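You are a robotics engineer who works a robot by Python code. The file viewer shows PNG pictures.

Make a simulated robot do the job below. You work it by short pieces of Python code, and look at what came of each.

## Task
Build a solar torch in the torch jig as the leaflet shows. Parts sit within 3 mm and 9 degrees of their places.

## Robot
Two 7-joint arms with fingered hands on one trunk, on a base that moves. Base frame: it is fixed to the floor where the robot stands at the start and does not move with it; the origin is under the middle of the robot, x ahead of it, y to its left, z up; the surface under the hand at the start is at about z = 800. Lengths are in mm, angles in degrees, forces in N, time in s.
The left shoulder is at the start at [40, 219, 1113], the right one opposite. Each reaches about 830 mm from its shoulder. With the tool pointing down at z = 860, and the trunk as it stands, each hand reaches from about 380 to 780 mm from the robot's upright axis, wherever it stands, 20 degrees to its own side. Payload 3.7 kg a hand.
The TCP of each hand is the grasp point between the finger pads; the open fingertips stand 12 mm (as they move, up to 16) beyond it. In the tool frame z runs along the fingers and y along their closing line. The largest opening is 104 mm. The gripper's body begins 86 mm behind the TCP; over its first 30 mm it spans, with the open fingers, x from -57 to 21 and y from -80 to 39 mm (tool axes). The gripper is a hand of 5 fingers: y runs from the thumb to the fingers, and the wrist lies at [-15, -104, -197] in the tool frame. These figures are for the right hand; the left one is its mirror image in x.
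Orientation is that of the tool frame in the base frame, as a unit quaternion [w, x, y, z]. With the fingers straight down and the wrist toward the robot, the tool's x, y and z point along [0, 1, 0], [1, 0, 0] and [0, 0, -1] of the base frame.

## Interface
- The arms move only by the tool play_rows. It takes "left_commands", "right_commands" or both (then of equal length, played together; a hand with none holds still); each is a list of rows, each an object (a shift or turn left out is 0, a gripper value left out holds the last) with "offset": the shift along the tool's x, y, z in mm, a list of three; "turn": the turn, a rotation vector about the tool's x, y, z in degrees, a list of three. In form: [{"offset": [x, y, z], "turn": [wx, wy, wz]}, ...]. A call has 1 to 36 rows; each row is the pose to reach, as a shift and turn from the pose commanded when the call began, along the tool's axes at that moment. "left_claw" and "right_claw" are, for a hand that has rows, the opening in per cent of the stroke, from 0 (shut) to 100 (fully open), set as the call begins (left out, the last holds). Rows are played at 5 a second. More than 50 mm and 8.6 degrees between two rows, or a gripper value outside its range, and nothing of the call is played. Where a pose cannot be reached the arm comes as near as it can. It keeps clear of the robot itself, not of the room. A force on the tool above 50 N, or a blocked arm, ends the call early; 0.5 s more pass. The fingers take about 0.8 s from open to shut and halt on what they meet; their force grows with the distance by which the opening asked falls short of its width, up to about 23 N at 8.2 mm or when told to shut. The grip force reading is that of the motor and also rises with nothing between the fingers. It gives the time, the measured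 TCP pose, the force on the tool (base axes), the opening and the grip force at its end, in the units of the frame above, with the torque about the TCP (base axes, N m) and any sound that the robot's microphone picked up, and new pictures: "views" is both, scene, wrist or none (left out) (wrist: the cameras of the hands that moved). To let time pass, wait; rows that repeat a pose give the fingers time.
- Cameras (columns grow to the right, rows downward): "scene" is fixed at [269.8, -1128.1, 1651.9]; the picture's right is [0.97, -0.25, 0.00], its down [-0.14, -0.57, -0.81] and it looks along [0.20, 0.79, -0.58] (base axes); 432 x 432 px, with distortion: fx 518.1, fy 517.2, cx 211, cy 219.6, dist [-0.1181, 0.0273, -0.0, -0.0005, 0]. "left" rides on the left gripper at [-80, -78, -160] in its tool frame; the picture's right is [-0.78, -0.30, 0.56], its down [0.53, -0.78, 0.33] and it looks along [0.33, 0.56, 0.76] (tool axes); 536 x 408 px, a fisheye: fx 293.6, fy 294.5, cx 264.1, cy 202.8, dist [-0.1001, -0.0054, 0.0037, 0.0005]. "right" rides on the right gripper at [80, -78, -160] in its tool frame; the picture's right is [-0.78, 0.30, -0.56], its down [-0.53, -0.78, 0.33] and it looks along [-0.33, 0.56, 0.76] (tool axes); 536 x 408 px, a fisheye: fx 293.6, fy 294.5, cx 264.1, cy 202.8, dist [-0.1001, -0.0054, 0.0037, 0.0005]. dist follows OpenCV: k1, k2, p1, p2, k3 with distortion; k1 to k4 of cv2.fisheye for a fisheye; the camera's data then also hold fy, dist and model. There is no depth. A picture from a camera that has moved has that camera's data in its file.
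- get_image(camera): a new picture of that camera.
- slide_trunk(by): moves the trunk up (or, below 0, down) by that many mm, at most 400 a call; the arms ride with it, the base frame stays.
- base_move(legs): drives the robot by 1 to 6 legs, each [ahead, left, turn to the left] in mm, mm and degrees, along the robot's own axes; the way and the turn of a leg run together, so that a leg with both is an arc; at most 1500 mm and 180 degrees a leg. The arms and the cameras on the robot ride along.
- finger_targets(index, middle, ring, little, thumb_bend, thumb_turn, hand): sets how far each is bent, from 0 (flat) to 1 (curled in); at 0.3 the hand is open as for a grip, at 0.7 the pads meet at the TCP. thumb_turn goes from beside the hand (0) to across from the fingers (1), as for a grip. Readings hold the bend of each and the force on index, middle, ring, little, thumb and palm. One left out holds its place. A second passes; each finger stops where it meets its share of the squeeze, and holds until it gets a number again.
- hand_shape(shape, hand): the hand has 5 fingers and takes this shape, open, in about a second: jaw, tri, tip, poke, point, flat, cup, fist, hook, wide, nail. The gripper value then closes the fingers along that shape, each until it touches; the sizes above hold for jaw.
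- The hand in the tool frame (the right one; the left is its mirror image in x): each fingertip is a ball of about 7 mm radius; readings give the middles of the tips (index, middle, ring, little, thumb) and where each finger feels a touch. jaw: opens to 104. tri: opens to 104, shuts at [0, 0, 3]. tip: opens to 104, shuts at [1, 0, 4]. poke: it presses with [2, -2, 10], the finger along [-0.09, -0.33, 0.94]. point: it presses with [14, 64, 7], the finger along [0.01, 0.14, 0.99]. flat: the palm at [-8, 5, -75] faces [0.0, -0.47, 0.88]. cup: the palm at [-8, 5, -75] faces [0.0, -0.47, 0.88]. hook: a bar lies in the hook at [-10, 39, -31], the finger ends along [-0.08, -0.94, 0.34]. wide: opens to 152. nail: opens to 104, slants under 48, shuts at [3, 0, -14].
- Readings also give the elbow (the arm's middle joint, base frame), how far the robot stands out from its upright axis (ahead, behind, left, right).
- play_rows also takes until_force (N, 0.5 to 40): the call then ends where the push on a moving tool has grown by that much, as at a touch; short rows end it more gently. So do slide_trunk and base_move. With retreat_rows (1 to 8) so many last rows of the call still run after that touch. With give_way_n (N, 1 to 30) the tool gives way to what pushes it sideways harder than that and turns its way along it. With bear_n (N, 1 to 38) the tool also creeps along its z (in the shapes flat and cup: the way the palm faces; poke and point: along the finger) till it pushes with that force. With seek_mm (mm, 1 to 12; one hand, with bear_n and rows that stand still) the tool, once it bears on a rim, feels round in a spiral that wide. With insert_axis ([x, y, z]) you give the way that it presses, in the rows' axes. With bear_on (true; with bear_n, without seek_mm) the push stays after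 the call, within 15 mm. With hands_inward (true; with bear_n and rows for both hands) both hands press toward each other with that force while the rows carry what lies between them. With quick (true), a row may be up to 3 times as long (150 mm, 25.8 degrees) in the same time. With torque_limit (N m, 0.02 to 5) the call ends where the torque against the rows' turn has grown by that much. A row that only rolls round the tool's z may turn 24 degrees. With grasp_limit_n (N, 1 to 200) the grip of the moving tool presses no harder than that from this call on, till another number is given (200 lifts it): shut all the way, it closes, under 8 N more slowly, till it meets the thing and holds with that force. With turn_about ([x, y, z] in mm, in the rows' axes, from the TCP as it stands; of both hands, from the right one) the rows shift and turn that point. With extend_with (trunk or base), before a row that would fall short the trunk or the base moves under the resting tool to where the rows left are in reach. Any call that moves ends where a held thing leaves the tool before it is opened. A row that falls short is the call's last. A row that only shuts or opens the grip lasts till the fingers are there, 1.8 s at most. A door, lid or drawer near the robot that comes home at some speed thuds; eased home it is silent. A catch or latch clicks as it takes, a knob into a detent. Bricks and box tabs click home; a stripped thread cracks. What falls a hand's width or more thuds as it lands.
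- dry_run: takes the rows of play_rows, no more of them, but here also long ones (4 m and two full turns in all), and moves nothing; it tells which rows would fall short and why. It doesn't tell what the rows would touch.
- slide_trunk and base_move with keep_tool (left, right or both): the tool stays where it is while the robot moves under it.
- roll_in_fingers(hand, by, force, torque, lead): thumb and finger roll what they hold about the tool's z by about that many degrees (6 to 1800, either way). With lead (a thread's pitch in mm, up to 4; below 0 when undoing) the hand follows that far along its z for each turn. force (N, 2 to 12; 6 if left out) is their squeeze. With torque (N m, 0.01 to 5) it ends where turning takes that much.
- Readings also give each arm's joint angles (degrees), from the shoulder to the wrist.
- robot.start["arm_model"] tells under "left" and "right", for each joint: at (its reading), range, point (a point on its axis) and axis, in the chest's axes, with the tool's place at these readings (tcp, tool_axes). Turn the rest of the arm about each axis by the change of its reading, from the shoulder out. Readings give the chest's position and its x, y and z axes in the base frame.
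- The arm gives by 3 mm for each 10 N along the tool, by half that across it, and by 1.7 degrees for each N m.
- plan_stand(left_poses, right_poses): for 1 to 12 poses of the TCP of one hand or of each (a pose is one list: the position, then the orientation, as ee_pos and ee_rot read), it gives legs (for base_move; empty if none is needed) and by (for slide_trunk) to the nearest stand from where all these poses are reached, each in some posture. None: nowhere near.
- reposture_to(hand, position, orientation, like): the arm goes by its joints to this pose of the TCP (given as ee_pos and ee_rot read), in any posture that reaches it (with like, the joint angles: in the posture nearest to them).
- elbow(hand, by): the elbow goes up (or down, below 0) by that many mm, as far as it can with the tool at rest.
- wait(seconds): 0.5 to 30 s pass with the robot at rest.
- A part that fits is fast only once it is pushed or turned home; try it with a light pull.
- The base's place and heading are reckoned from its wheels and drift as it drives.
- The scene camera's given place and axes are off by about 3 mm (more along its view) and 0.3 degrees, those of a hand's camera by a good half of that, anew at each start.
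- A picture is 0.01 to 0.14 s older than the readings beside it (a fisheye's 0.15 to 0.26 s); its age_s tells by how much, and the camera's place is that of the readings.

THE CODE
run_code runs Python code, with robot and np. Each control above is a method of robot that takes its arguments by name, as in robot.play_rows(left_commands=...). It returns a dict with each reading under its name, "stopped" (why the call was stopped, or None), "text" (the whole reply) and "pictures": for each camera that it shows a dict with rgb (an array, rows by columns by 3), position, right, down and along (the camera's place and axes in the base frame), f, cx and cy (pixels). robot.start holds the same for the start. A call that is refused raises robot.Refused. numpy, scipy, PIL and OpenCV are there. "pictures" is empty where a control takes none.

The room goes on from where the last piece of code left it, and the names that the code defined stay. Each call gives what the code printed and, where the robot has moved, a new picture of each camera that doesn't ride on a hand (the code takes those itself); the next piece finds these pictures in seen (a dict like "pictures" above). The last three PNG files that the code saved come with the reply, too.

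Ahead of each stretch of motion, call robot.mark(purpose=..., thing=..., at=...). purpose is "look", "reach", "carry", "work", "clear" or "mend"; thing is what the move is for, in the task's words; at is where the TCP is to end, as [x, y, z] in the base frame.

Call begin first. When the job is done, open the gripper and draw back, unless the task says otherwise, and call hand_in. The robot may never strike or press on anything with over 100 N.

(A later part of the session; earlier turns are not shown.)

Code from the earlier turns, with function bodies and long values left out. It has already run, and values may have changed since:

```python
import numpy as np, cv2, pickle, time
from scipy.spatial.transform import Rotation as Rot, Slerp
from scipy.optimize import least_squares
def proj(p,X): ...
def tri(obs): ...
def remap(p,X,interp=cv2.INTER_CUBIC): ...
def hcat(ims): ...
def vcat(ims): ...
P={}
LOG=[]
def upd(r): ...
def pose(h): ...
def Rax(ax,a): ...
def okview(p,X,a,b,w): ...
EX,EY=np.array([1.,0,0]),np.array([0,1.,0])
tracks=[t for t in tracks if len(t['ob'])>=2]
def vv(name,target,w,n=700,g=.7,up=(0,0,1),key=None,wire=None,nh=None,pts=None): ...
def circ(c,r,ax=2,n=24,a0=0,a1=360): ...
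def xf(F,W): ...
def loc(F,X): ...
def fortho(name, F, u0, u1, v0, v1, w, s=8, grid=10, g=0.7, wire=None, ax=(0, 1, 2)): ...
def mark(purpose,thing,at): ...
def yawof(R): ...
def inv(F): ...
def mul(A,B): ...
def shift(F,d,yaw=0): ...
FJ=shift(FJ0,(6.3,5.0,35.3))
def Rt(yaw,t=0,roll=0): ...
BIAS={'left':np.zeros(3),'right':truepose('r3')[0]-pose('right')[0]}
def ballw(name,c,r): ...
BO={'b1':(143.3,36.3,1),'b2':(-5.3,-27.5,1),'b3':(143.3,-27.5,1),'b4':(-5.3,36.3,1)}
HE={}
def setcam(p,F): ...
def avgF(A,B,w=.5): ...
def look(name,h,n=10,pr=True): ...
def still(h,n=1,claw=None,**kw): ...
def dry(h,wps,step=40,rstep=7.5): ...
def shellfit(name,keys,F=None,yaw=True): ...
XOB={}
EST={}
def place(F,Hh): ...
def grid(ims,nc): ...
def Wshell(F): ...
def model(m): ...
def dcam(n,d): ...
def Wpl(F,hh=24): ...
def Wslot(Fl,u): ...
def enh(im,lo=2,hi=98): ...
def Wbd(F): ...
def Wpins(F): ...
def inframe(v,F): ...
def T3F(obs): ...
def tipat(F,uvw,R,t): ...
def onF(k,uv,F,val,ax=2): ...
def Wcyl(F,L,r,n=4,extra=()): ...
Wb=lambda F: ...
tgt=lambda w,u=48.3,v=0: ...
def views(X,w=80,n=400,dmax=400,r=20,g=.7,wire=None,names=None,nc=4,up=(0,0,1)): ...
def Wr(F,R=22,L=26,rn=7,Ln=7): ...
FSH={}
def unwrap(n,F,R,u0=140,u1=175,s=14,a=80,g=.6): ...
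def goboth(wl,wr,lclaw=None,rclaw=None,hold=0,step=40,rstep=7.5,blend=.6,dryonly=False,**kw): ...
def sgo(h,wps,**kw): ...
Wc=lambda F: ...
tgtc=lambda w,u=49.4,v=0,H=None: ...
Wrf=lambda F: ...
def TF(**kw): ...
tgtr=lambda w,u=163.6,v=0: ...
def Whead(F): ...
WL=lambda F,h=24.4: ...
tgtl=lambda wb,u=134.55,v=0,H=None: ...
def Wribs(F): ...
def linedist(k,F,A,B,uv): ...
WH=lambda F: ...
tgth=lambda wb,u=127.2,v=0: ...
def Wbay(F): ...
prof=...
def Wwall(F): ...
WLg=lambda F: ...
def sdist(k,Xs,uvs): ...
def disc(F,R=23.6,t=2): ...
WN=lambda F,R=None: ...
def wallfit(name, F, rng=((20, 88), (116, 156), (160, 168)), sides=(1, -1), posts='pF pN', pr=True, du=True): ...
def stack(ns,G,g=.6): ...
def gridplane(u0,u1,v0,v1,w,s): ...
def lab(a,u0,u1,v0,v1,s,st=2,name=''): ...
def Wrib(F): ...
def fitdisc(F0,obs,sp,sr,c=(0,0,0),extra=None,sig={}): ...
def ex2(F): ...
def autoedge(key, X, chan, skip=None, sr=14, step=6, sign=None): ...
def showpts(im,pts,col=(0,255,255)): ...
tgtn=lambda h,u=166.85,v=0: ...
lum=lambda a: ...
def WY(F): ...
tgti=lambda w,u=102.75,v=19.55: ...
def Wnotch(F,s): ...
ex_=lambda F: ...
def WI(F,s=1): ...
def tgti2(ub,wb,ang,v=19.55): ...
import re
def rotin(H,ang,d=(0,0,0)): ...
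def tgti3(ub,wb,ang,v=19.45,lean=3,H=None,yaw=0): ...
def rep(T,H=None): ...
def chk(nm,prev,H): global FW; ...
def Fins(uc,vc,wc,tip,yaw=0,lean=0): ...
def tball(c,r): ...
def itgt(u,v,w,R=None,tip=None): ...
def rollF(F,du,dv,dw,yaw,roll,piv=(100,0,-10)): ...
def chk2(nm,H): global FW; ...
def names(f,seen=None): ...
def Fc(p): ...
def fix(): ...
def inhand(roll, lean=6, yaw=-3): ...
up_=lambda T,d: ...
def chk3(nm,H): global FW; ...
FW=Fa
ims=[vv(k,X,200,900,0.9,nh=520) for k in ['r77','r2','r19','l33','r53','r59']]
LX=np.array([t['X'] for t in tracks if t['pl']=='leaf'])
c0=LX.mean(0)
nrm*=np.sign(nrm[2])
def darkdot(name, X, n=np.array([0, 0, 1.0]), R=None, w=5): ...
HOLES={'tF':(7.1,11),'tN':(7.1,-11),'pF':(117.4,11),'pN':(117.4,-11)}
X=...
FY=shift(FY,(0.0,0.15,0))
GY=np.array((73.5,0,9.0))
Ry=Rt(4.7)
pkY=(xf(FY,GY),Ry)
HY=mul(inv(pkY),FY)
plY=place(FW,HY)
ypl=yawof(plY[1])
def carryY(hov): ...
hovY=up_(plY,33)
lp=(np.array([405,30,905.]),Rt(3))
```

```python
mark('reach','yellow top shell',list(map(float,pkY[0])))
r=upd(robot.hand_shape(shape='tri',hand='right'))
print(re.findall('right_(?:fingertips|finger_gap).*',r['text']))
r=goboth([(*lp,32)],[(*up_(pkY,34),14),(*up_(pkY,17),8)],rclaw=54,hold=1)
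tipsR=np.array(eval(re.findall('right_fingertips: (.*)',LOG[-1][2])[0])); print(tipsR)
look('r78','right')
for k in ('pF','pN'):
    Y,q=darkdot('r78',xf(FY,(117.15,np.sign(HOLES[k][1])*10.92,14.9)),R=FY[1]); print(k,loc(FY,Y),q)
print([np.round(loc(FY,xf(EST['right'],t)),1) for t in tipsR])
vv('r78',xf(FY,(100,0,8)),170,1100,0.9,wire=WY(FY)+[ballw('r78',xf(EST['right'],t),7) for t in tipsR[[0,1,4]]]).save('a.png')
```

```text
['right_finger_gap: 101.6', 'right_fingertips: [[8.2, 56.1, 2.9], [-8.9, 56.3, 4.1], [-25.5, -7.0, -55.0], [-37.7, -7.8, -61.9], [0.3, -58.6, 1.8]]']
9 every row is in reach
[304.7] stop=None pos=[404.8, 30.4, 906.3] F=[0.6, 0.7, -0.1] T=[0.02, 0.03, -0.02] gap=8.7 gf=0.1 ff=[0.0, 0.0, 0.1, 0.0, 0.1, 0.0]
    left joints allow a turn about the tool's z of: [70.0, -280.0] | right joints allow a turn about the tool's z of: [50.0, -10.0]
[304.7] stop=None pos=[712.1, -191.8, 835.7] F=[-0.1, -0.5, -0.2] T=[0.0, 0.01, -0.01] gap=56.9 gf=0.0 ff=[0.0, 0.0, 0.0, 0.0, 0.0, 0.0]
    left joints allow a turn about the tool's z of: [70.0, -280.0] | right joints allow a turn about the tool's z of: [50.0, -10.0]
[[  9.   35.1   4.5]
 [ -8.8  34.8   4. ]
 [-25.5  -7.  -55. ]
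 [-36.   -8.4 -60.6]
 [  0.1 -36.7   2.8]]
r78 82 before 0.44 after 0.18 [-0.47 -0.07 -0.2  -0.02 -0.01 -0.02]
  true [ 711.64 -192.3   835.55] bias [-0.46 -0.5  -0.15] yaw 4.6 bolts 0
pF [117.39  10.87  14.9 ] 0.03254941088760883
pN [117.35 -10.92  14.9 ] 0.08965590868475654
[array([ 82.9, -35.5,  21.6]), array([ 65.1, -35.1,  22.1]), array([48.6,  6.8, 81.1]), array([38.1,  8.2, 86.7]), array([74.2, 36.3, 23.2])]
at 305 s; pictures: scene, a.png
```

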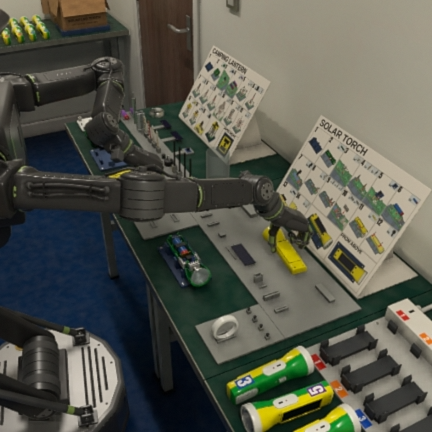

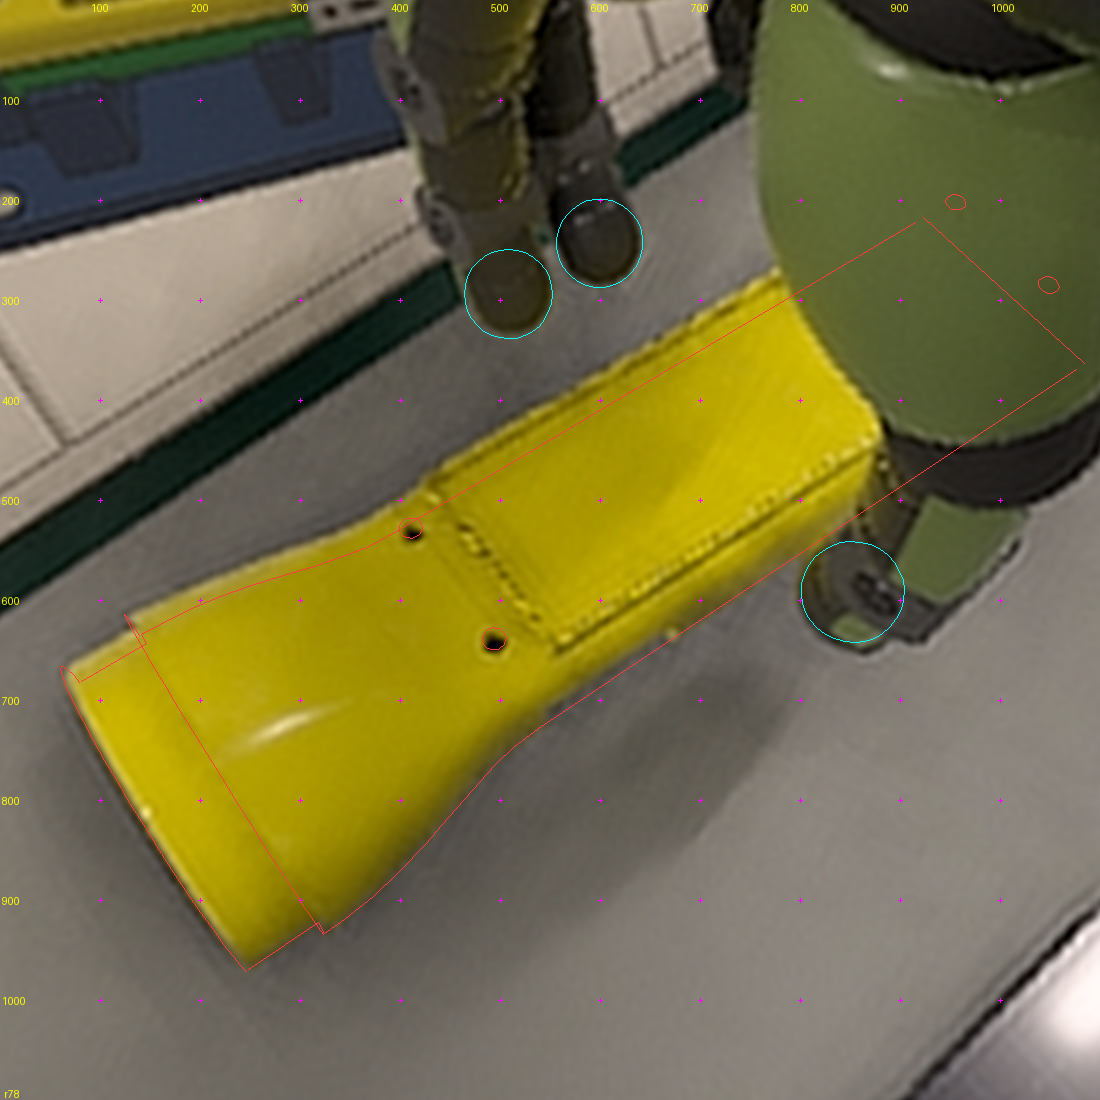

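```python
FY=shift(FY,(0.1,0.0,0))
Ry=Rt(4.7,1.8); pkY=(xf(FY,(70.5,-0.4,9.6)),Ry)
print([np.round(loc(FY,xf(pkY,np.array(t))),1) for t in [(9,25.5,4.5),(-8.8,25.5,4.2),(0,-27,2.8)]])
r=sgo('right',[(*up_(pkY,6),7),(*pkY,4)],claw=46)
r=still('right',5,claw=0,grasp_limit_n=9)
print(re.findall('right_(?:fingertips|touch).*',r['text']))
look('r79','right')
for k in ('pF','pN'):
    Y,q=darkdot('r79',xf(FY,(117.15,np.sign(HOLES[k][1])*10.92,14.9)),R=FY[1]); print(k,loc(FY,Y),q)
tipsR=np.array(r['right_fingertips']); print([np.round(loc(FY,xf(EST['right'],t)),1) for t in tipsR])
vv('r79',xf(FY,(110,0,8)),150,1100,0.9,wire=WY(FY)).save('a.png')
```

```text
[array([ 79.5, -26. ,   5.9]), array([ 61.7, -26. ,   6.2]), array([70.5, 26.5,  6. ])]
5 rows: every row is in reach
right fingertips at the last pose, as now bent (base frame): [[746.0, -183.0, 816.0], [747.0, -201.0, 816.0], [705.0, -220.0, 874.0], [705.0, -231.0, 880.0], [676.0, -198.0, 815.0]]
[306.1] stop=None pos=[712.6, -194.7, 819.5] F=[0.0, 0.2, -0.5] T=[-0.01, -0.01, -0.02] gap=47.6 gf=0.1 ff=[0.0, 0.0, 0.1, 0.0, 0.0, 0.1]
    right joints allow a turn about the tool's z of: [50.0, -10.0]
[307.9] stop=None pos=[712.8, -194.9, 820.0] F=[0.9, 0.7, 0.3] T=[-0.02, -0.03, -0.01] gap=35.9 gf=8.9 ff=[4.8, 3.6, 0.0, 0.0, 7.8, 0.0]
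    right joints allow a turn about the tool's z of: [50.0, -10.0]
   tips [8.8, 24.9, 4.4] [-0.5, -25.8, 3.2] touch [[9.1, 20.3, 5.7], [-9.3, 20.2, 6.1], None, None, [0.3, -20.6, 3.7]] meanF [0.06, 0.04, 0.27]
['right_fingertips: [[8.8, 24.9, 4.4], [-8.6, 25.0, 3.6], [-24.7, -6.6, -64.2], [-36.1, -7.8, -69.2], [-0.5, -25.8, 3.2]]', 'right_touch: [[9.1, 20.3, 5.7], [-9.3, 20.2, 6.1], -, -, [0.3, -20.6, 3.7]]']
r79 81 before 0.65 after 0.22 [-0.72  0.09 -0.17 -0.02 -0.04 -0.02]
  true [ 712.39 -196.07  819.75] bias [-0.41 -1.17 -0.25] yaw 4.9 bolts 0
pF [117.72  11.26  14.9 ] 0.05249980575954015
pN [117.55 -10.49  14.9 ] 0.09847377170232759
[array([ 79. , -25.8,   6.6]), array([ 61.6, -25.9,   7.4]), array([45.4,  7.6, 74.2]), array([34. ,  8.9, 79.2]), array([69.5, 24.9,  6.3])]
at 308 s; pictures: scene, a.png
```

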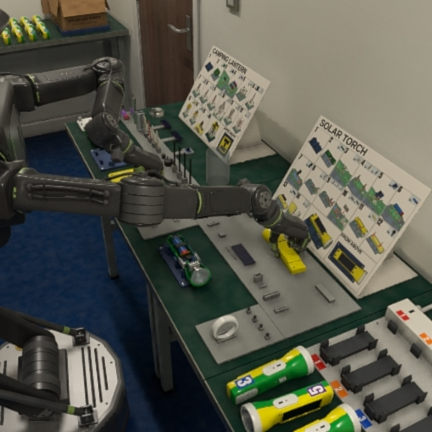

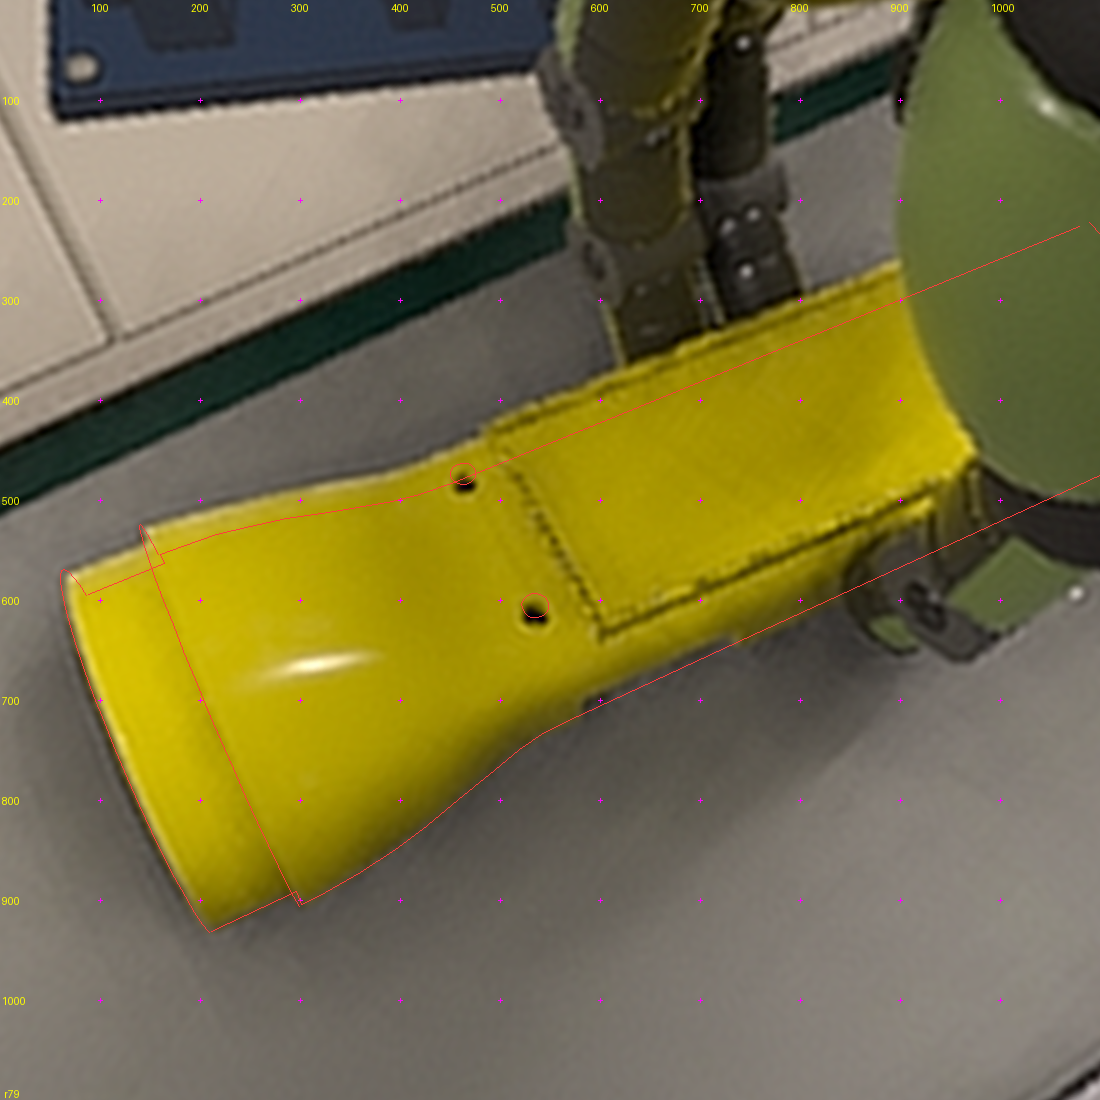

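```python
vcat([fortho(k,FY,35,175,-32,32,16,12,10,1.0) for k in ('r78','r79')]).save('a.png')
def yline(name,F,us,v0,w,kind):
    out=[]
    for u in us:
        t=np.linspace(-2.5,2.5,101); G=np.array([[(u+d,v0+x,w) for x in t] for d in np.linspace(-3,3,13)])
        a=remap(P[name],xf(F,G),cv2.INTER_LANCZOS4).astype(float).mean(0)
        if kind=='dark':
            g=a[:,:2].mean(1); ww=np.clip(np.percentile(g,60)-g,0,None); ww=np.clip(ww-ww.max()*.4,0,None); out.append((ww*t).sum()/ww.sum())
        else:
            g=a[:,:2].mean(1)-a[:,2]; d=np.abs(np.gradient(g)); ww=np.clip(d-d.max()*.4,0,None); out.append((ww*t).sum()/ww.sum())
    return np.round(np.array(out)+v0,2)
us=np.arange(66,110,8)
for k in ('r77','r78','r79'):
    print(k,'near dark',yline(k,FY,us,17,16,'dark'),'far sil',yline(k,FY,us,-17.7,16,'edge'))
```

```text
r77 near dark [17.74 17.67 17.72 17.65 17.69 17.67] far sil [-17.78 -17.39 -17.59 -17.23 -17.79 -17.38]
r78 near dark [17.65 17.74 17.66 17.66 17.66 17.57] far sil [-17.67 -17.96 -17.6  -17.83 -17.77 -17.74]
r79 near dark [18.24 18.46 18.27 18.11 18.09 18.01] far sil [-17.5  -17.39 -17.63 -17.51 -17.43 -17.42]
at 308 s; pictures: a.png
```

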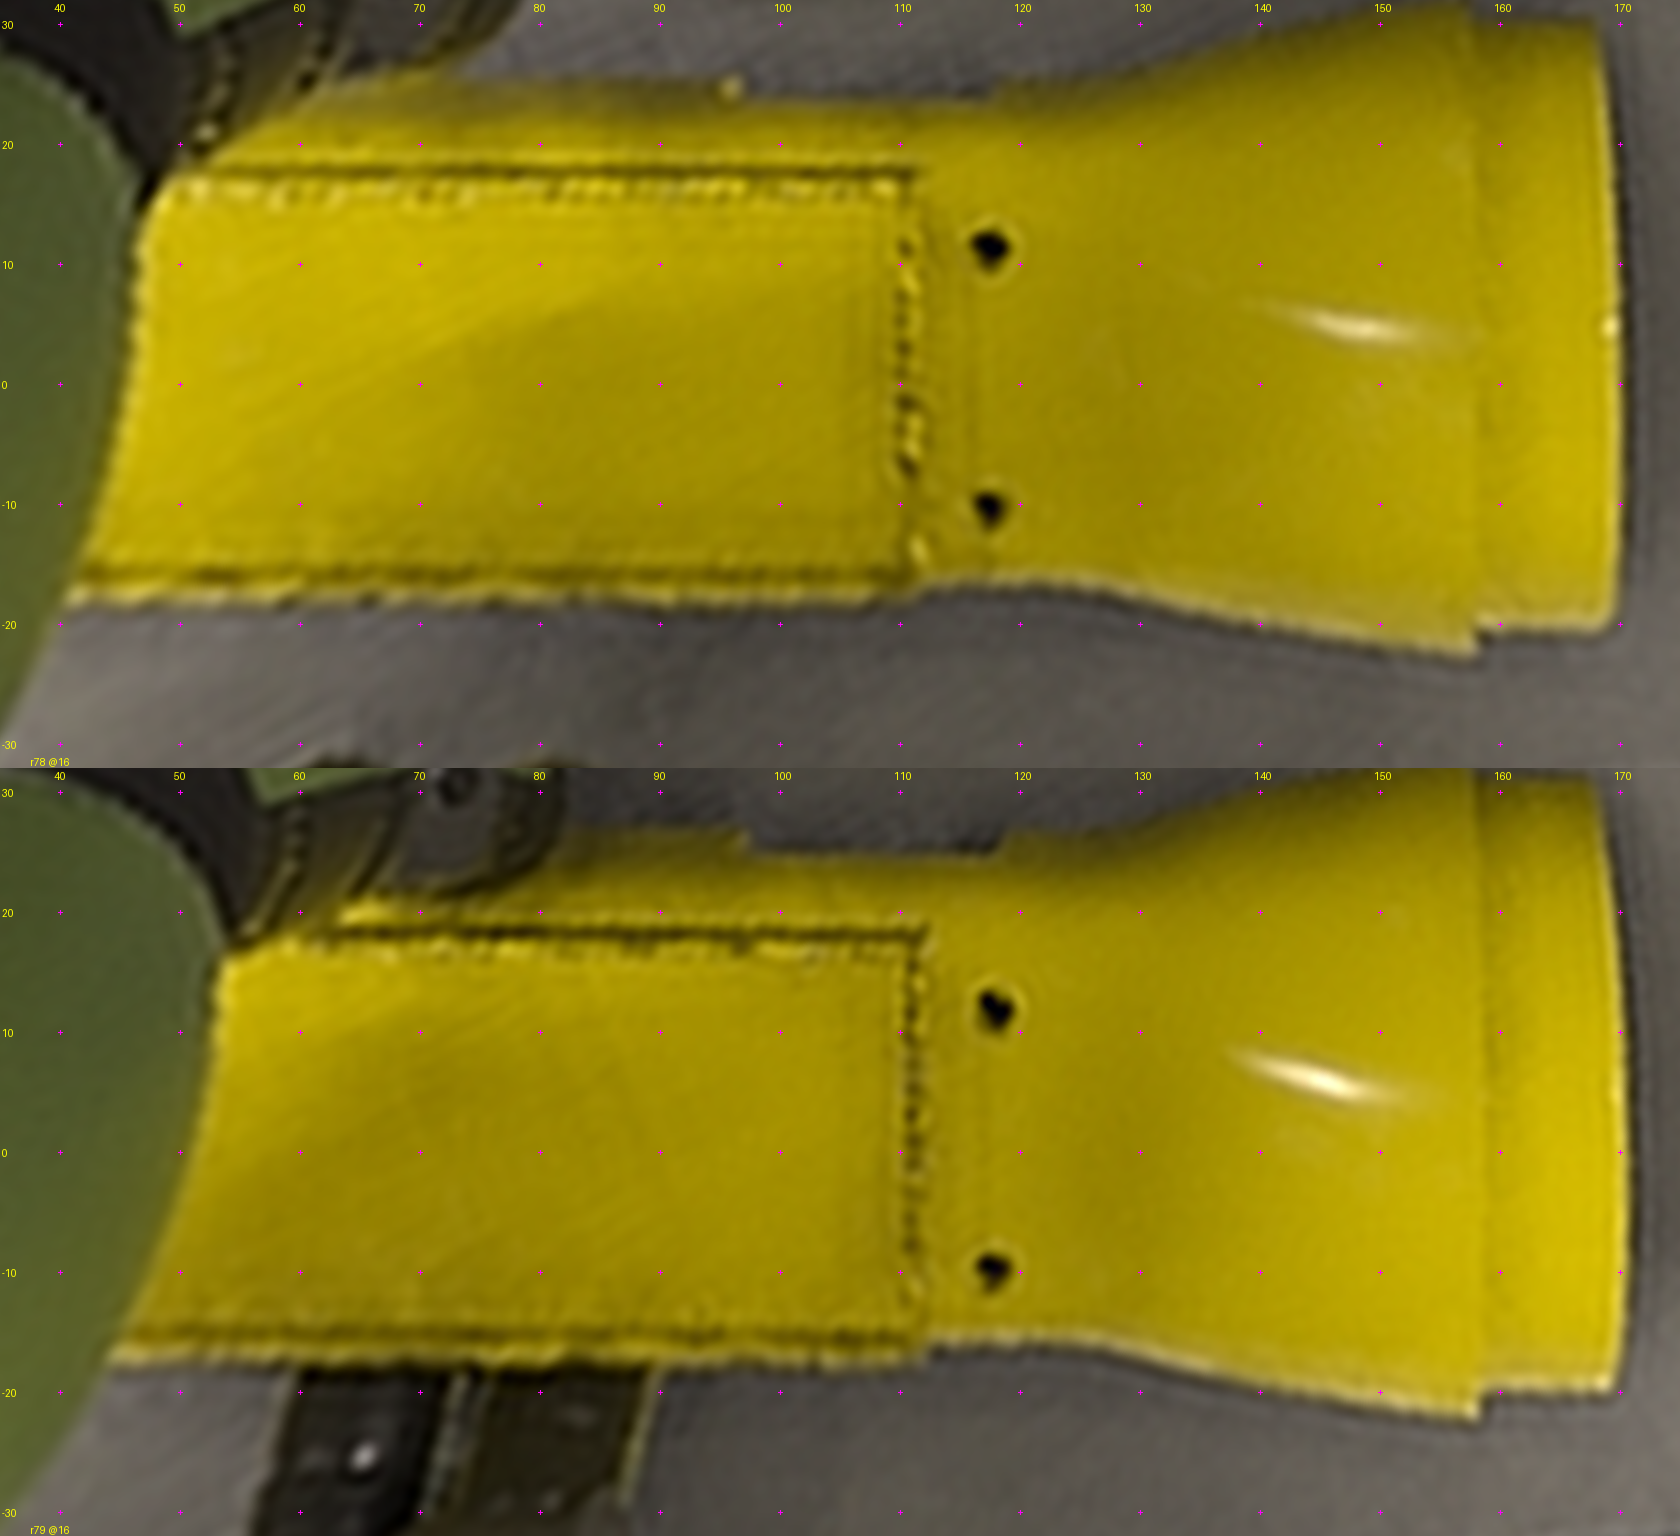

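```python
FYg=shift(shift(FY,(100.35,0.42,0),-0.1),(-100,0,0))
HY=mul(inv(EST['right']),FYg); print(HY[0]); print(np.round(HY[1],3))
look('l78','left')
FL=shellfit('l78','pF pN tF tN',FW)
vv('l78',xf(FW,(85,0,0)),200,1300,0.8,nh=900,wire=Wwall(FL)+Wshell(FL)).save('a.png')
print(loc(FW,P['l78']['position']))
print('FW',loc(FJ,xf(FW,(70,0,0)))-[70,0,0],yawof(FW[1])-yawof(FJ[1]))
```

```text
[-69.72  -1.94  10.24]
[[ 1.    0.01 -0.  ]
 [ 0.01 -1.    0.03]
 [-0.   -0.03 -1.  ]]
l78 33 before 0.61 after 0.16 [-0.91 -0.24 -0.2  -0.04 -0.11 -0.03]
  true [404.6   28.84 905.19] bias [-0.7  -1.56  0.89] yaw 3.0 bolts 3
l78 shell at [-0.56 -0.14 -1.72] yaw 0.56 {'pF': [-0.1, -0.0], 'pN': [-0.1, -0.1], 'tF': [0.1, -0.0], 'tN': [0.1, -0.1]}
[ -57.19 -100.78  223.18]
FW [-0.53  0.06 -1.72] 0.6240277616165297
at 308 s; pictures: a.png
```

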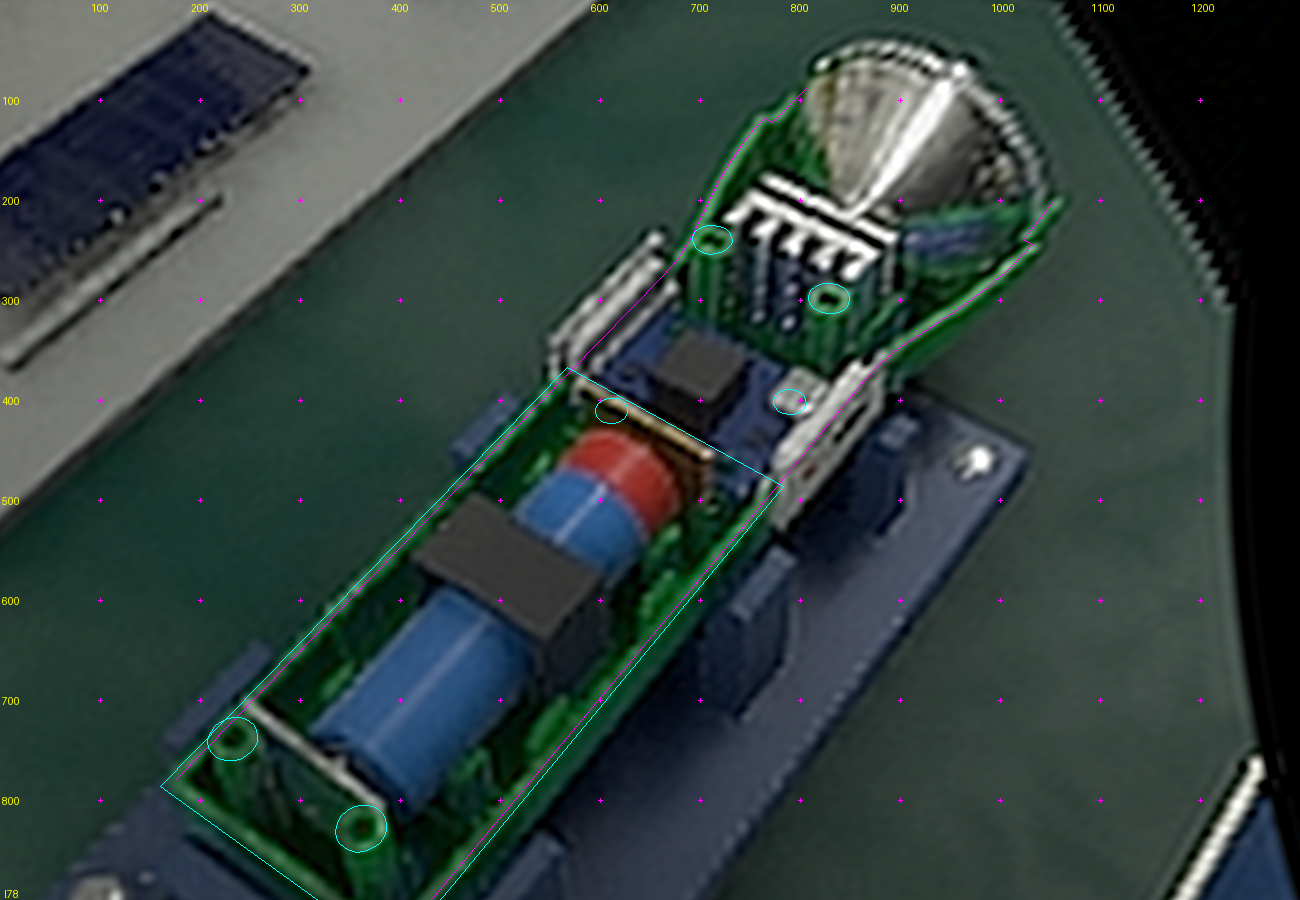

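```python
FW=avgF(FW,FL)
plY=place(FW,HY); hovY=up_(plY,33); ypl=yawof(plY[1]); p0=EST['right']
Rl=lambda y:Rax((0,0,1),y-ypl)@plY[1]
wps=[(p0[0]+[0,0,14],p0[1],10),(p0[0]+[-35,0,62],Rl(-8),30),(np.array([610,-185,895.]),Rl(-50),40),(np.array([540,-178,897.]),Rl(-110),40),(hovY[0]+[12,0,8],Rl(ypl+8),40),(*hovY,10)]
mark('carry','yellow top shell',list(map(float,plY[0])))
r=sgo('right',wps,rstep=7.8,hold=1)
look('r80','right'); look('l79','left')
Fy=mul(EST['right'],HY); print('yellow in FW',loc(FW,Fy[0]),loc(FW,xf(Fy,(169,0,0))))
for k in ('pF','pN'):
    Y,q=darkdot('r80',xf(Fy,(117.3,np.sign(HOLES[k][1])*10.92,14.9)),R=Fy[1]); print(k,loc(Fy,Y),q)
print('near dark',yline('r80',Fy,us,17,16,'dark'),'far sil',yline('r80',Fy,us,-17.7,16,'edge'))
print('ref',yline('r79',FYg,us,17,16,'dark'),yline('r79',FYg,us,-17.7,16,'edge'))
vv('r80',xf(FW,(115,10,15)),170,1100,0.8,wire=WY(Fy)+Wwall(FW)).save('a.png')
vv('l79',xf(FW,(70,0,15)),200,1100,0.8,wire=WY(Fy)+Wwall(FW)).save('b.png')
```

```text
26 rows: every row is in reach
right fingertips at the last pose, as now bent (base frame): [[428.0, -173.0, 882.0], [425.0, -156.0, 882.0], [454.0, -134.0, 949.0], [454.0, -122.0, 954.0], [477.0, -155.0, 881.0]]
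[314.2] stop=None pos=[450.9, -161.4, 884.3] F=[0.7, 0.3, -0.3] T=[-0.01, 0.02, 0.0] gap=35.6 gf=9.0 ff=[4.2, 3.6, 0.1, 0.0, 7.8, 0.1]
    right joints allow a turn about the tool's z of: [130.0, -210.0]
r80 4 before 3.09 after 0.11 [-0.22  2.68 -0.05 -0.03 -0.02 -0.  ]
  true [ 449.15 -161.14  884.81] bias [-1.75  0.26  0.51] yaw -168.9 bolts 1
l79 32 before 0.28 after 0.23 [-0.35 -0.27 -0.15 -0.02 -0.06 -0.07]
  true [404.37  28.92 905.12] bias [-0.93 -1.58  0.92] yaw 3.0 bolts 3
yellow in FW [-1.04 -2.69 31.95] [167.96  -3.06  32.03]
pF [117.93  11.76  14.9 ] 0.025436005874844504
pN [117.86  -9.67  14.9 ] 0.05419944658331481
near dark [18.14 18.21 18.14 18.14 18.3  18.3 ] far sil [-17.42 -17.43 -17.35 -17.13 -16.91 -16.92]
ref [17.77 18.01 17.8  17.68 17.66 17.6 ] [-17.96 -17.65 -18.03 -17.92 -17.78 -17.37]
at 314 s; pictures: scene, a.png, b.png
```

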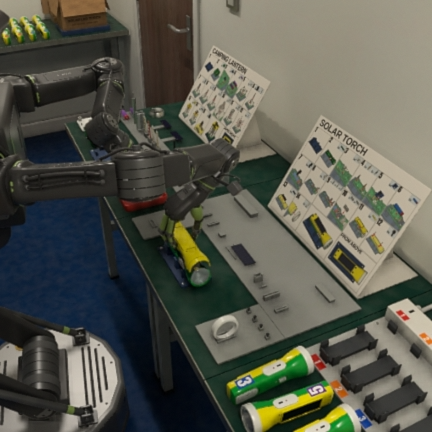

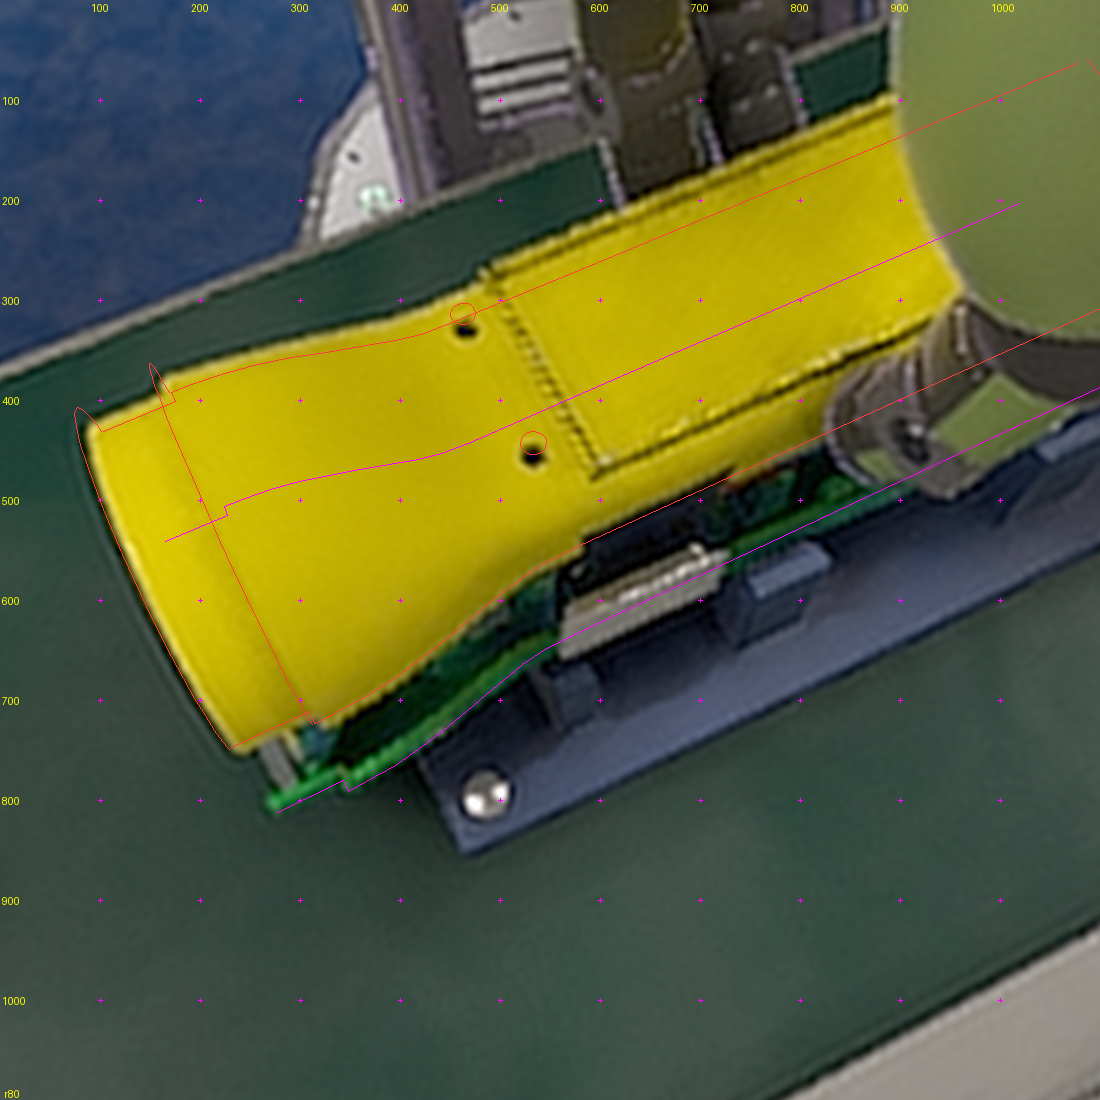

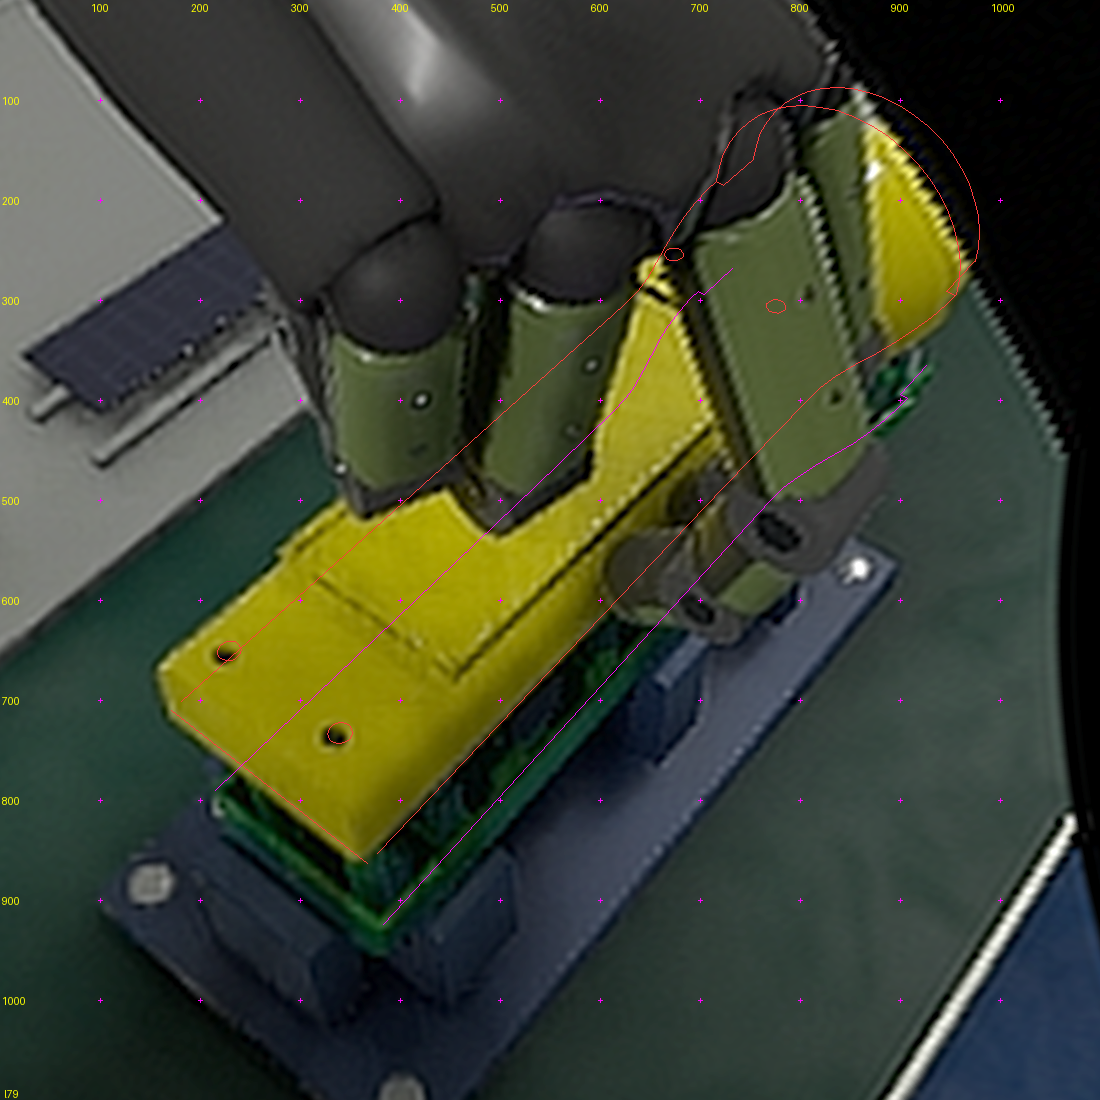

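```python
def edgept(name,X,d,kind,L=2.5,t_=None,half=1.5):
    # search along 3D direction d at X; returns image point
    d=np.array(d,float); t=np.linspace(-L,L,101); t_=np.zeros(3) if t_ is None else np.array(t_,float)
    G=np.array([[X+s*t_+x*d for x in t] for s in np.linspace(-half,half,9)])
    a=remap(P[name],G,cv2.INTER_LANCZOS4).astype(float).mean(0)
    if kind=='dark':
        g=a[:,:2].mean(1); ww=np.clip(np.percentile(g,60)-g,0,None); q=ww.max()/g.max(); ww=np.clip(ww-ww.max()*.4,0,None)
    elif kind=='green':
        g=a[:,1]-0.3*a[:,0]; q=(g.max()-g.min())/g.max(); ww=np.clip(g-(g.max()+g.min())/2,0,None)
    elif kind=='yel':
        g=a[:,0]; dd=np.abs(np.gradient(cv2.GaussianBlur(g[None],(0,0),3)[0])); q=(g.max()-g.min())/g.max(); ww=np.clip(dd-dd.max()*.5,0,None)
    if ww.sum()<=0 or ww[0]>0 or ww[-1]>0 or q<.15: return None
    return proj(P[name],X+d*(ww*t).sum()/ww.sum())
def ldist(cam,X,t_,uv):
    a,b=proj(cam,np.array([X-t_,X+t_])); n=np.array([b[1]-a[1],a[0]-b[0]]); return (uv-a)@n/np.linalg.norm(n)
# yellow features seen by the right camera: (point, tangent, search direction, kind)
YF=[((u,17.75,16),(1,0,0),(0,1,0),'dark') for u in range(68,110,6)]+[((u,-17.3,17),(1,0,0),(0,1,0),'yel') for u in (48,52,92,97,102,107)]
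YF+=[((u,-26.2*np.sin(1.1),26.2*np.cos(1.1)),(1,0,0),(0,-np.sin(1.1),np.cos(1.1)),'yel') for u in (161.5,164,166.5)]
YF+=[((169.8,26.2*np.sin(a),26.2*np.cos(a)),(0,np.cos(a),-np.sin(a)),(1,0,0),'yel') for a in (-.6,-.3,0,.3,.6,.9)]
def measY(name,F,YF):
    out=[]
    for X,t_,d,kind in YF:
        uv=edgept(name,xf(F,np.array(X,float)),F[1]@np.array(d,float),kind,3.2,F[1]@np.array(t_,float)); out.append(uv)
    return out
ref=measY('r79',FYg,YF)
YOFF=[None if uv is None else ldist(P['r79'],xf(FYg,np.array(f[0],float)),FYg[1]@np.array(f[1],float),uv) for f,uv in zip(YF,ref)]
print([None if o is None else round(o,2) for o in YOFF])
GF=[((u,np.interp(u,prof[:,0],prof[:,1]),0),(1,(np.interp(u+1,prof[:,0],prof[:,1])-np.interp(u-1,prof[:,0],prof[:,1]))/2 if u<157 else 0,0)) for u in (72,76,80,84,122,126,130,134,138,142,146,150,154,161,164)]
fortho('r80',FW,60,180,5,45,0,14,5,0.7,wire=Wwall(FW)+WI(Fins(102.6,19.55,0,0),1)).save('a.png')
```

```text
[None, None, np.float64(0.19), np.float64(-0.09), np.float64(0.02), np.float64(-0.07), np.float64(-0.18), np.float64(-0.05), np.float64(0.96), np.float64(-0.15), np.float64(0.33), np.float64(0.46), np.float64(1.92), np.float64(0.59), np.float64(0.5), np.float64(0.51), np.float64(1.77), np.float64(1.51), np.float64(1.39), np.float64(1.43), np.float64(1.2), np.float64(1.23)]
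at 314 s; pictures: a.png
```

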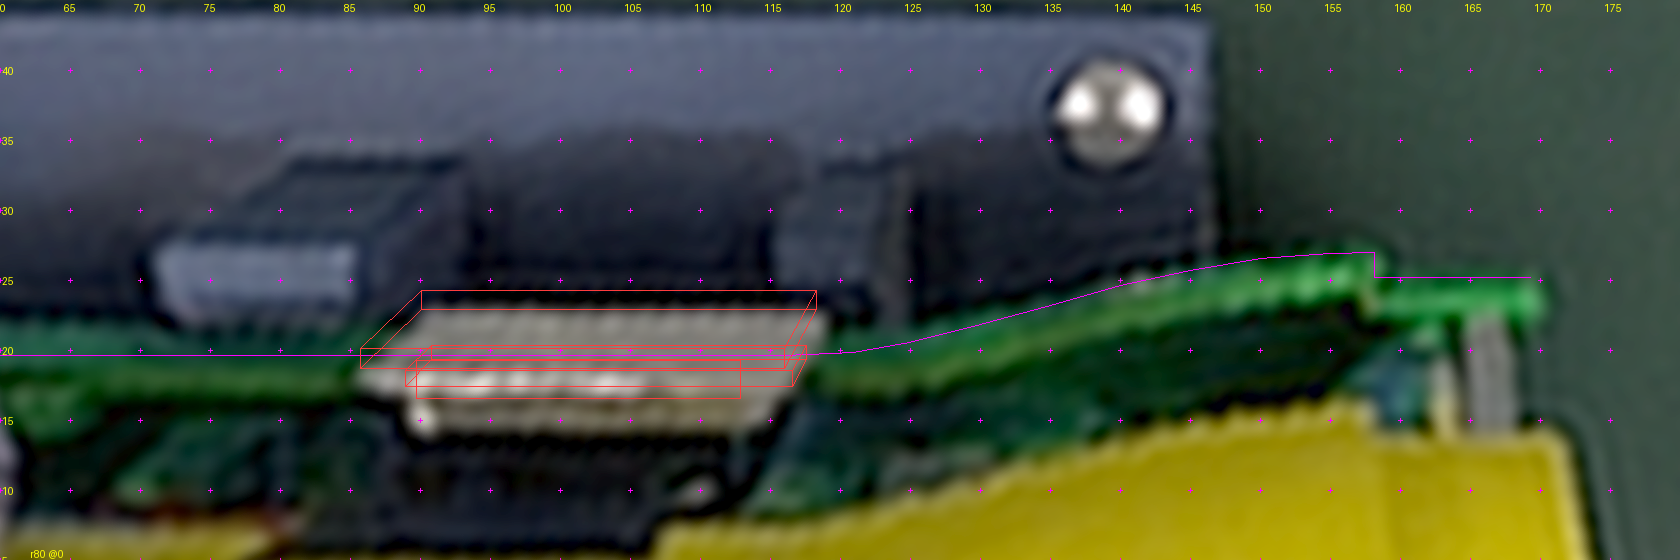

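```python
GRIP=np.array((70,0,6.5))
def dP(T,d): return (T[0]+np.array(d[:3]),Rot.from_rotvec(d[3:],degrees=True).as_matrix()@T[1])
def jfit(rn,ln,H0,T0,Fg,dv0=0,sT=(1.2,.25),sH=(.35,.35,.4,1.,3.,.5),green=True,pr=True):
    base=P[rn]; T=T0; H=H0; x=np.zeros(12)
    def build(x):
        T=dP(T0,x[:6]); H=mul(shift(H0,GRIP+x[6:9]),(np.zeros(3),Rot.from_rotvec(x[9:],degrees=True).as_matrix())); H=shift(H,-GRIP)
        return T,H,mul(T,H),setcam(base,mul(T,HE['right']))
    x[:3]=Fg[1]@np.array((0,dv0,0.))
    for it in range(3):
        T,H,Fy,cam=build(x); P[rn]=cam; ob=[]
        for i,(f,uv) in enumerate(zip(YF,measY(rn,Fy,YF))):
            if uv is not None and YOFF[i] is not None and i not in (8,12): ob.append(('Y',np.array(f[0],float),np.array(f[1],float),uv,YOFF[i],.3))
        for v in (10.86,-10.9):
            X=np.array((117.3,v,14.9)); Y,q=darkdot(rn,xf(Fy,X),R=Fy[1]); ob.append(('Yp',X,None,proj(cam,Y),0,.15))
        if ln:
            for v in (10.94,-10.94):
                X=np.array((7.3,v,14.7)); Y,q=darkdot(ln,xf(Fy,X),R=Fy[1])
                if q<.6: ob.append(('Lp',X,None,proj(P[ln],Y),0,.2))
        if green:
            ce=loc(Fg,cam['position']); ye=loc(Fg,xf(Fy,(120,20,0)))[2]
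            for X,t_ in GF:
                uv=edgept(rn,xf(Fg,np.array(X,float)),Fg[1][:,1],'green',2.0,Fg[1]@np.array(t_,float))
                if uv is not None: ob.append(('G',np.array(X,float),np.array(t_,float),uv,0,.5))
        for k,X_ in BO.items():
            pass
        for Xb,uv in XOB.get(rn,[])[:len(XOB.get(rn,[]))//2]: ob.append(('B',Xb,None,uv,0,.3))
        ob+=EXTRA.get(rn,[])
        def f(x):
            T,H,Fy,cam=build(x); r=[]
            for kind,X,t_,uv,off,s in ob:
                if kind=='Y': r.append([(ldist(cam,xf(Fy,X),Fy[1]@t_,uv)-off)/s])
                elif kind=='G': r.append([ldist(cam,xf(Fg,X),Fg[1]@t_,uv)/s])
                elif kind=='Yp': r.append((proj(cam,xf(Fy,X))-uv)/s)
                elif kind=='Lp': r.append((proj(P[ln],xf(Fy,X))-uv)/s)
                elif kind=='Gp': r.append((proj(cam,xf(Fg,X))-uv)/s)
                elif kind=='B': r.append((proj(cam,X)-uv)/s)
            return np.r_[np.concatenate(r),x[:3]/sT[0],x[3:6]/sT[1],x[6:]/np.array(sH)]
        o=least_squares(f,x,loss='soft_l1'); x=o.x
    T,H,Fy,cam=build(x); P[rn]=cam
    C=np.linalg.inv(o.jac.T@o.jac)
    if pr:
        print('dT',np.round(x[:6],2),'dH',np.round(x[6:],2),'n',{k:sum(b[0]==k for b in ob) for k in ('Y','Yp','Lp','G','B','Gp')},'rms %.2f'%np.sqrt(np.mean(o.fun**2)))
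        pts=[(0,0,0),(103,0,0),(169,0,0)]
        def g(x): Fy=build(x)[2]; return np.array([loc(Fg,xf(Fy,np.array(p,float)))-p for p in pts]).ravel()
        J=np.array([(g(x+e*.01)-g(x))/.01 for e in np.eye(12)]).T; sd=np.sqrt(np.diag(J@C@J.T)).reshape(3,3)
        for p,e,s in zip(pts,g(x).reshape(3,3),sd): print('  u=%d off'%p[0],np.round(e,2),'+-',np.round(s,2))
        print('  roll %.2f'%np.degrees(np.arcsin((Fg[1].T@Fy[1])[2,1])))
    return T,H,Fy
EXTRA={}
T80=(pose('right')[0]+np.array([-.4,-1.2,0])*0,EST['right'][1])
T,H,Fy=jfit('r80','l79',HY,avgF(pose('right'),hovY,.5),FW)
fortho('r80',FW,60,180,-15,45,0,14,5,0.7,wire=Wwall(FW)+WI(Fins(102.6,19.55,0,0),1)+WY(Fy)).save('a.png')
print(T[0],pose('right')[0],hovY[0])
```

```text
dT [-1.2   1.56 -1.63 -0.2   0.15  0.05] dH [ 0.11  0.22 -0.06  0.33  1.65  0.17] n {'Y': 18, 'Yp': 2, 'Lp': 2, 'G': 9, 'B': 1, 'Gp': 0} rms 1.09
  u=0 off [-2.01 -1.41 32.29] +- [0.2  0.31 0.5 ]
  u=103 off [-2.04 -1.17 29.71] +- [0.2  0.3  0.94]
  u=169 off [-2.06 -1.02 28.06] +- [0.21 0.53 1.36]
  roll 0.12
[ 450.32 -159.95  883.43] [ 450.9 -161.4  884.3] [ 452.13 -161.63  885.83]
at 314 s; pictures: a.png
```

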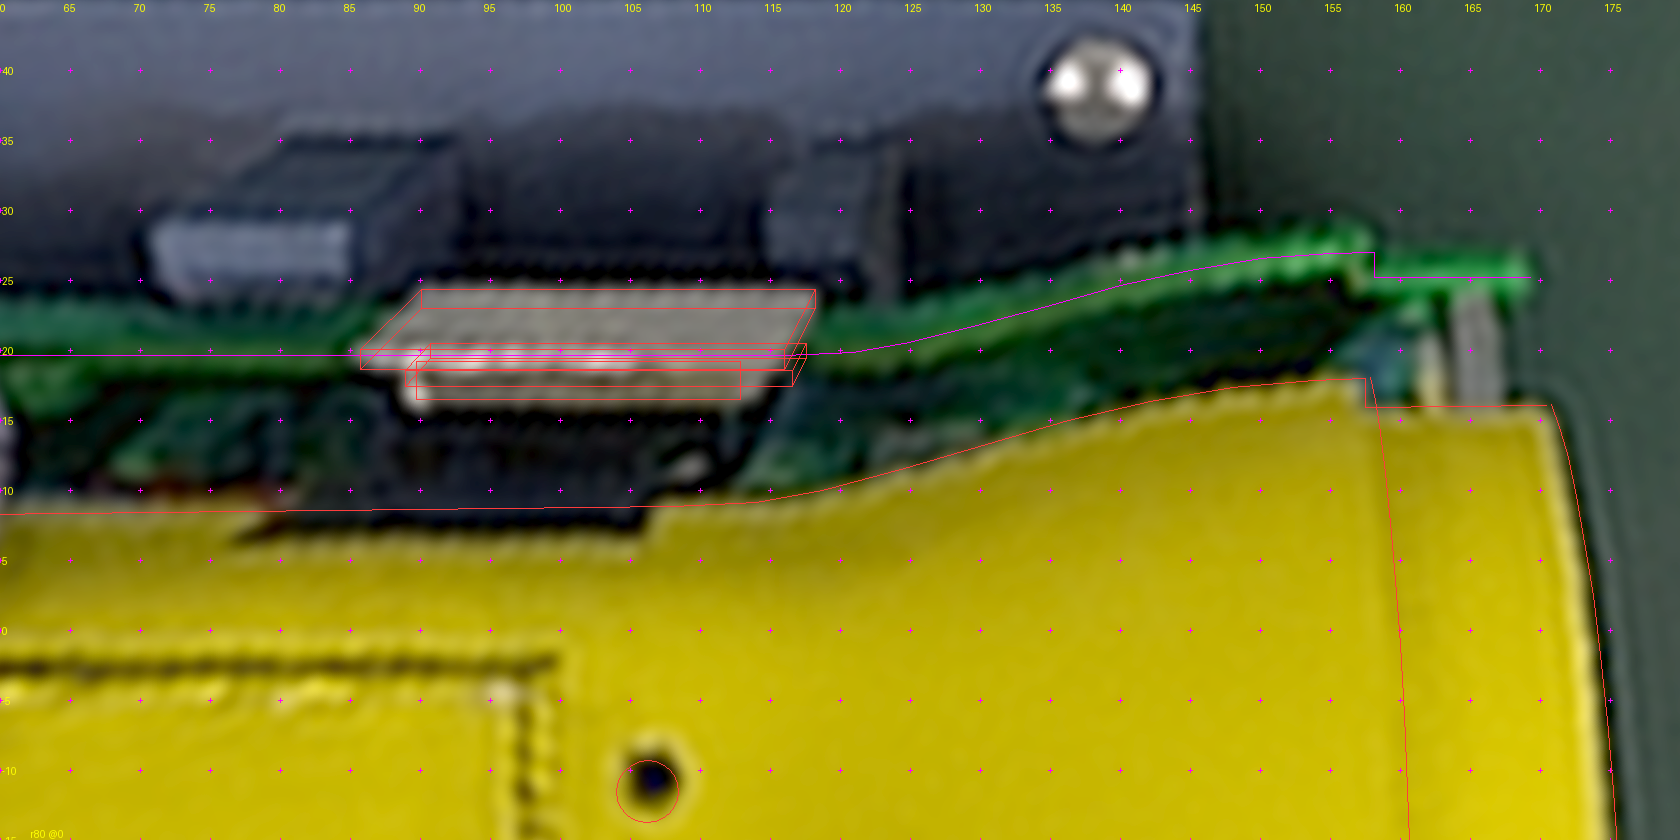

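```python
HY=H; EST['right']=T; BIAS['right']=T[0]-pose('right')[0]
ims=[fortho(k,FSH[k],140,175,-30,30,0,13,5,0.7) for k in ('r45','r58','r75')]
hcat(ims).save('a.png')
print([(k,loc(FSH[k],P[k]['position'])) for k in ('r45','r58','r75')])
F77=wallfit('l77',FW,rng=((120,156),(160,168)),sides=(1,-1))
hcat([enh(fortho('l77',F77,150,175,-28,28,0,16,5,0.7),1,99.8),enh(vv('l77',xf(F77,(165,0,8)),60,900,0.8,wire=[xf(F77,circ((166.85+s,0,0),23.6,0,48,0,180)) for s in (-1,1)]),1,99.8)]).save('b.png')
print(loc(F77,P['l77']['position']))
```

```text
[('r45', array([ 87.01,  -8.32, 206.  ])), ('r58', array([109.96,  -9.61, 208.26])), ('r75', array([102.76,  -6.73, 209.65]))]
l77 25 shell [-0.54  0.02 -1.72] yaw 0.67 rms 0.18
[ 128.67 -115.98  211.97]
at 314 s; pictures: a.png, b.png
```

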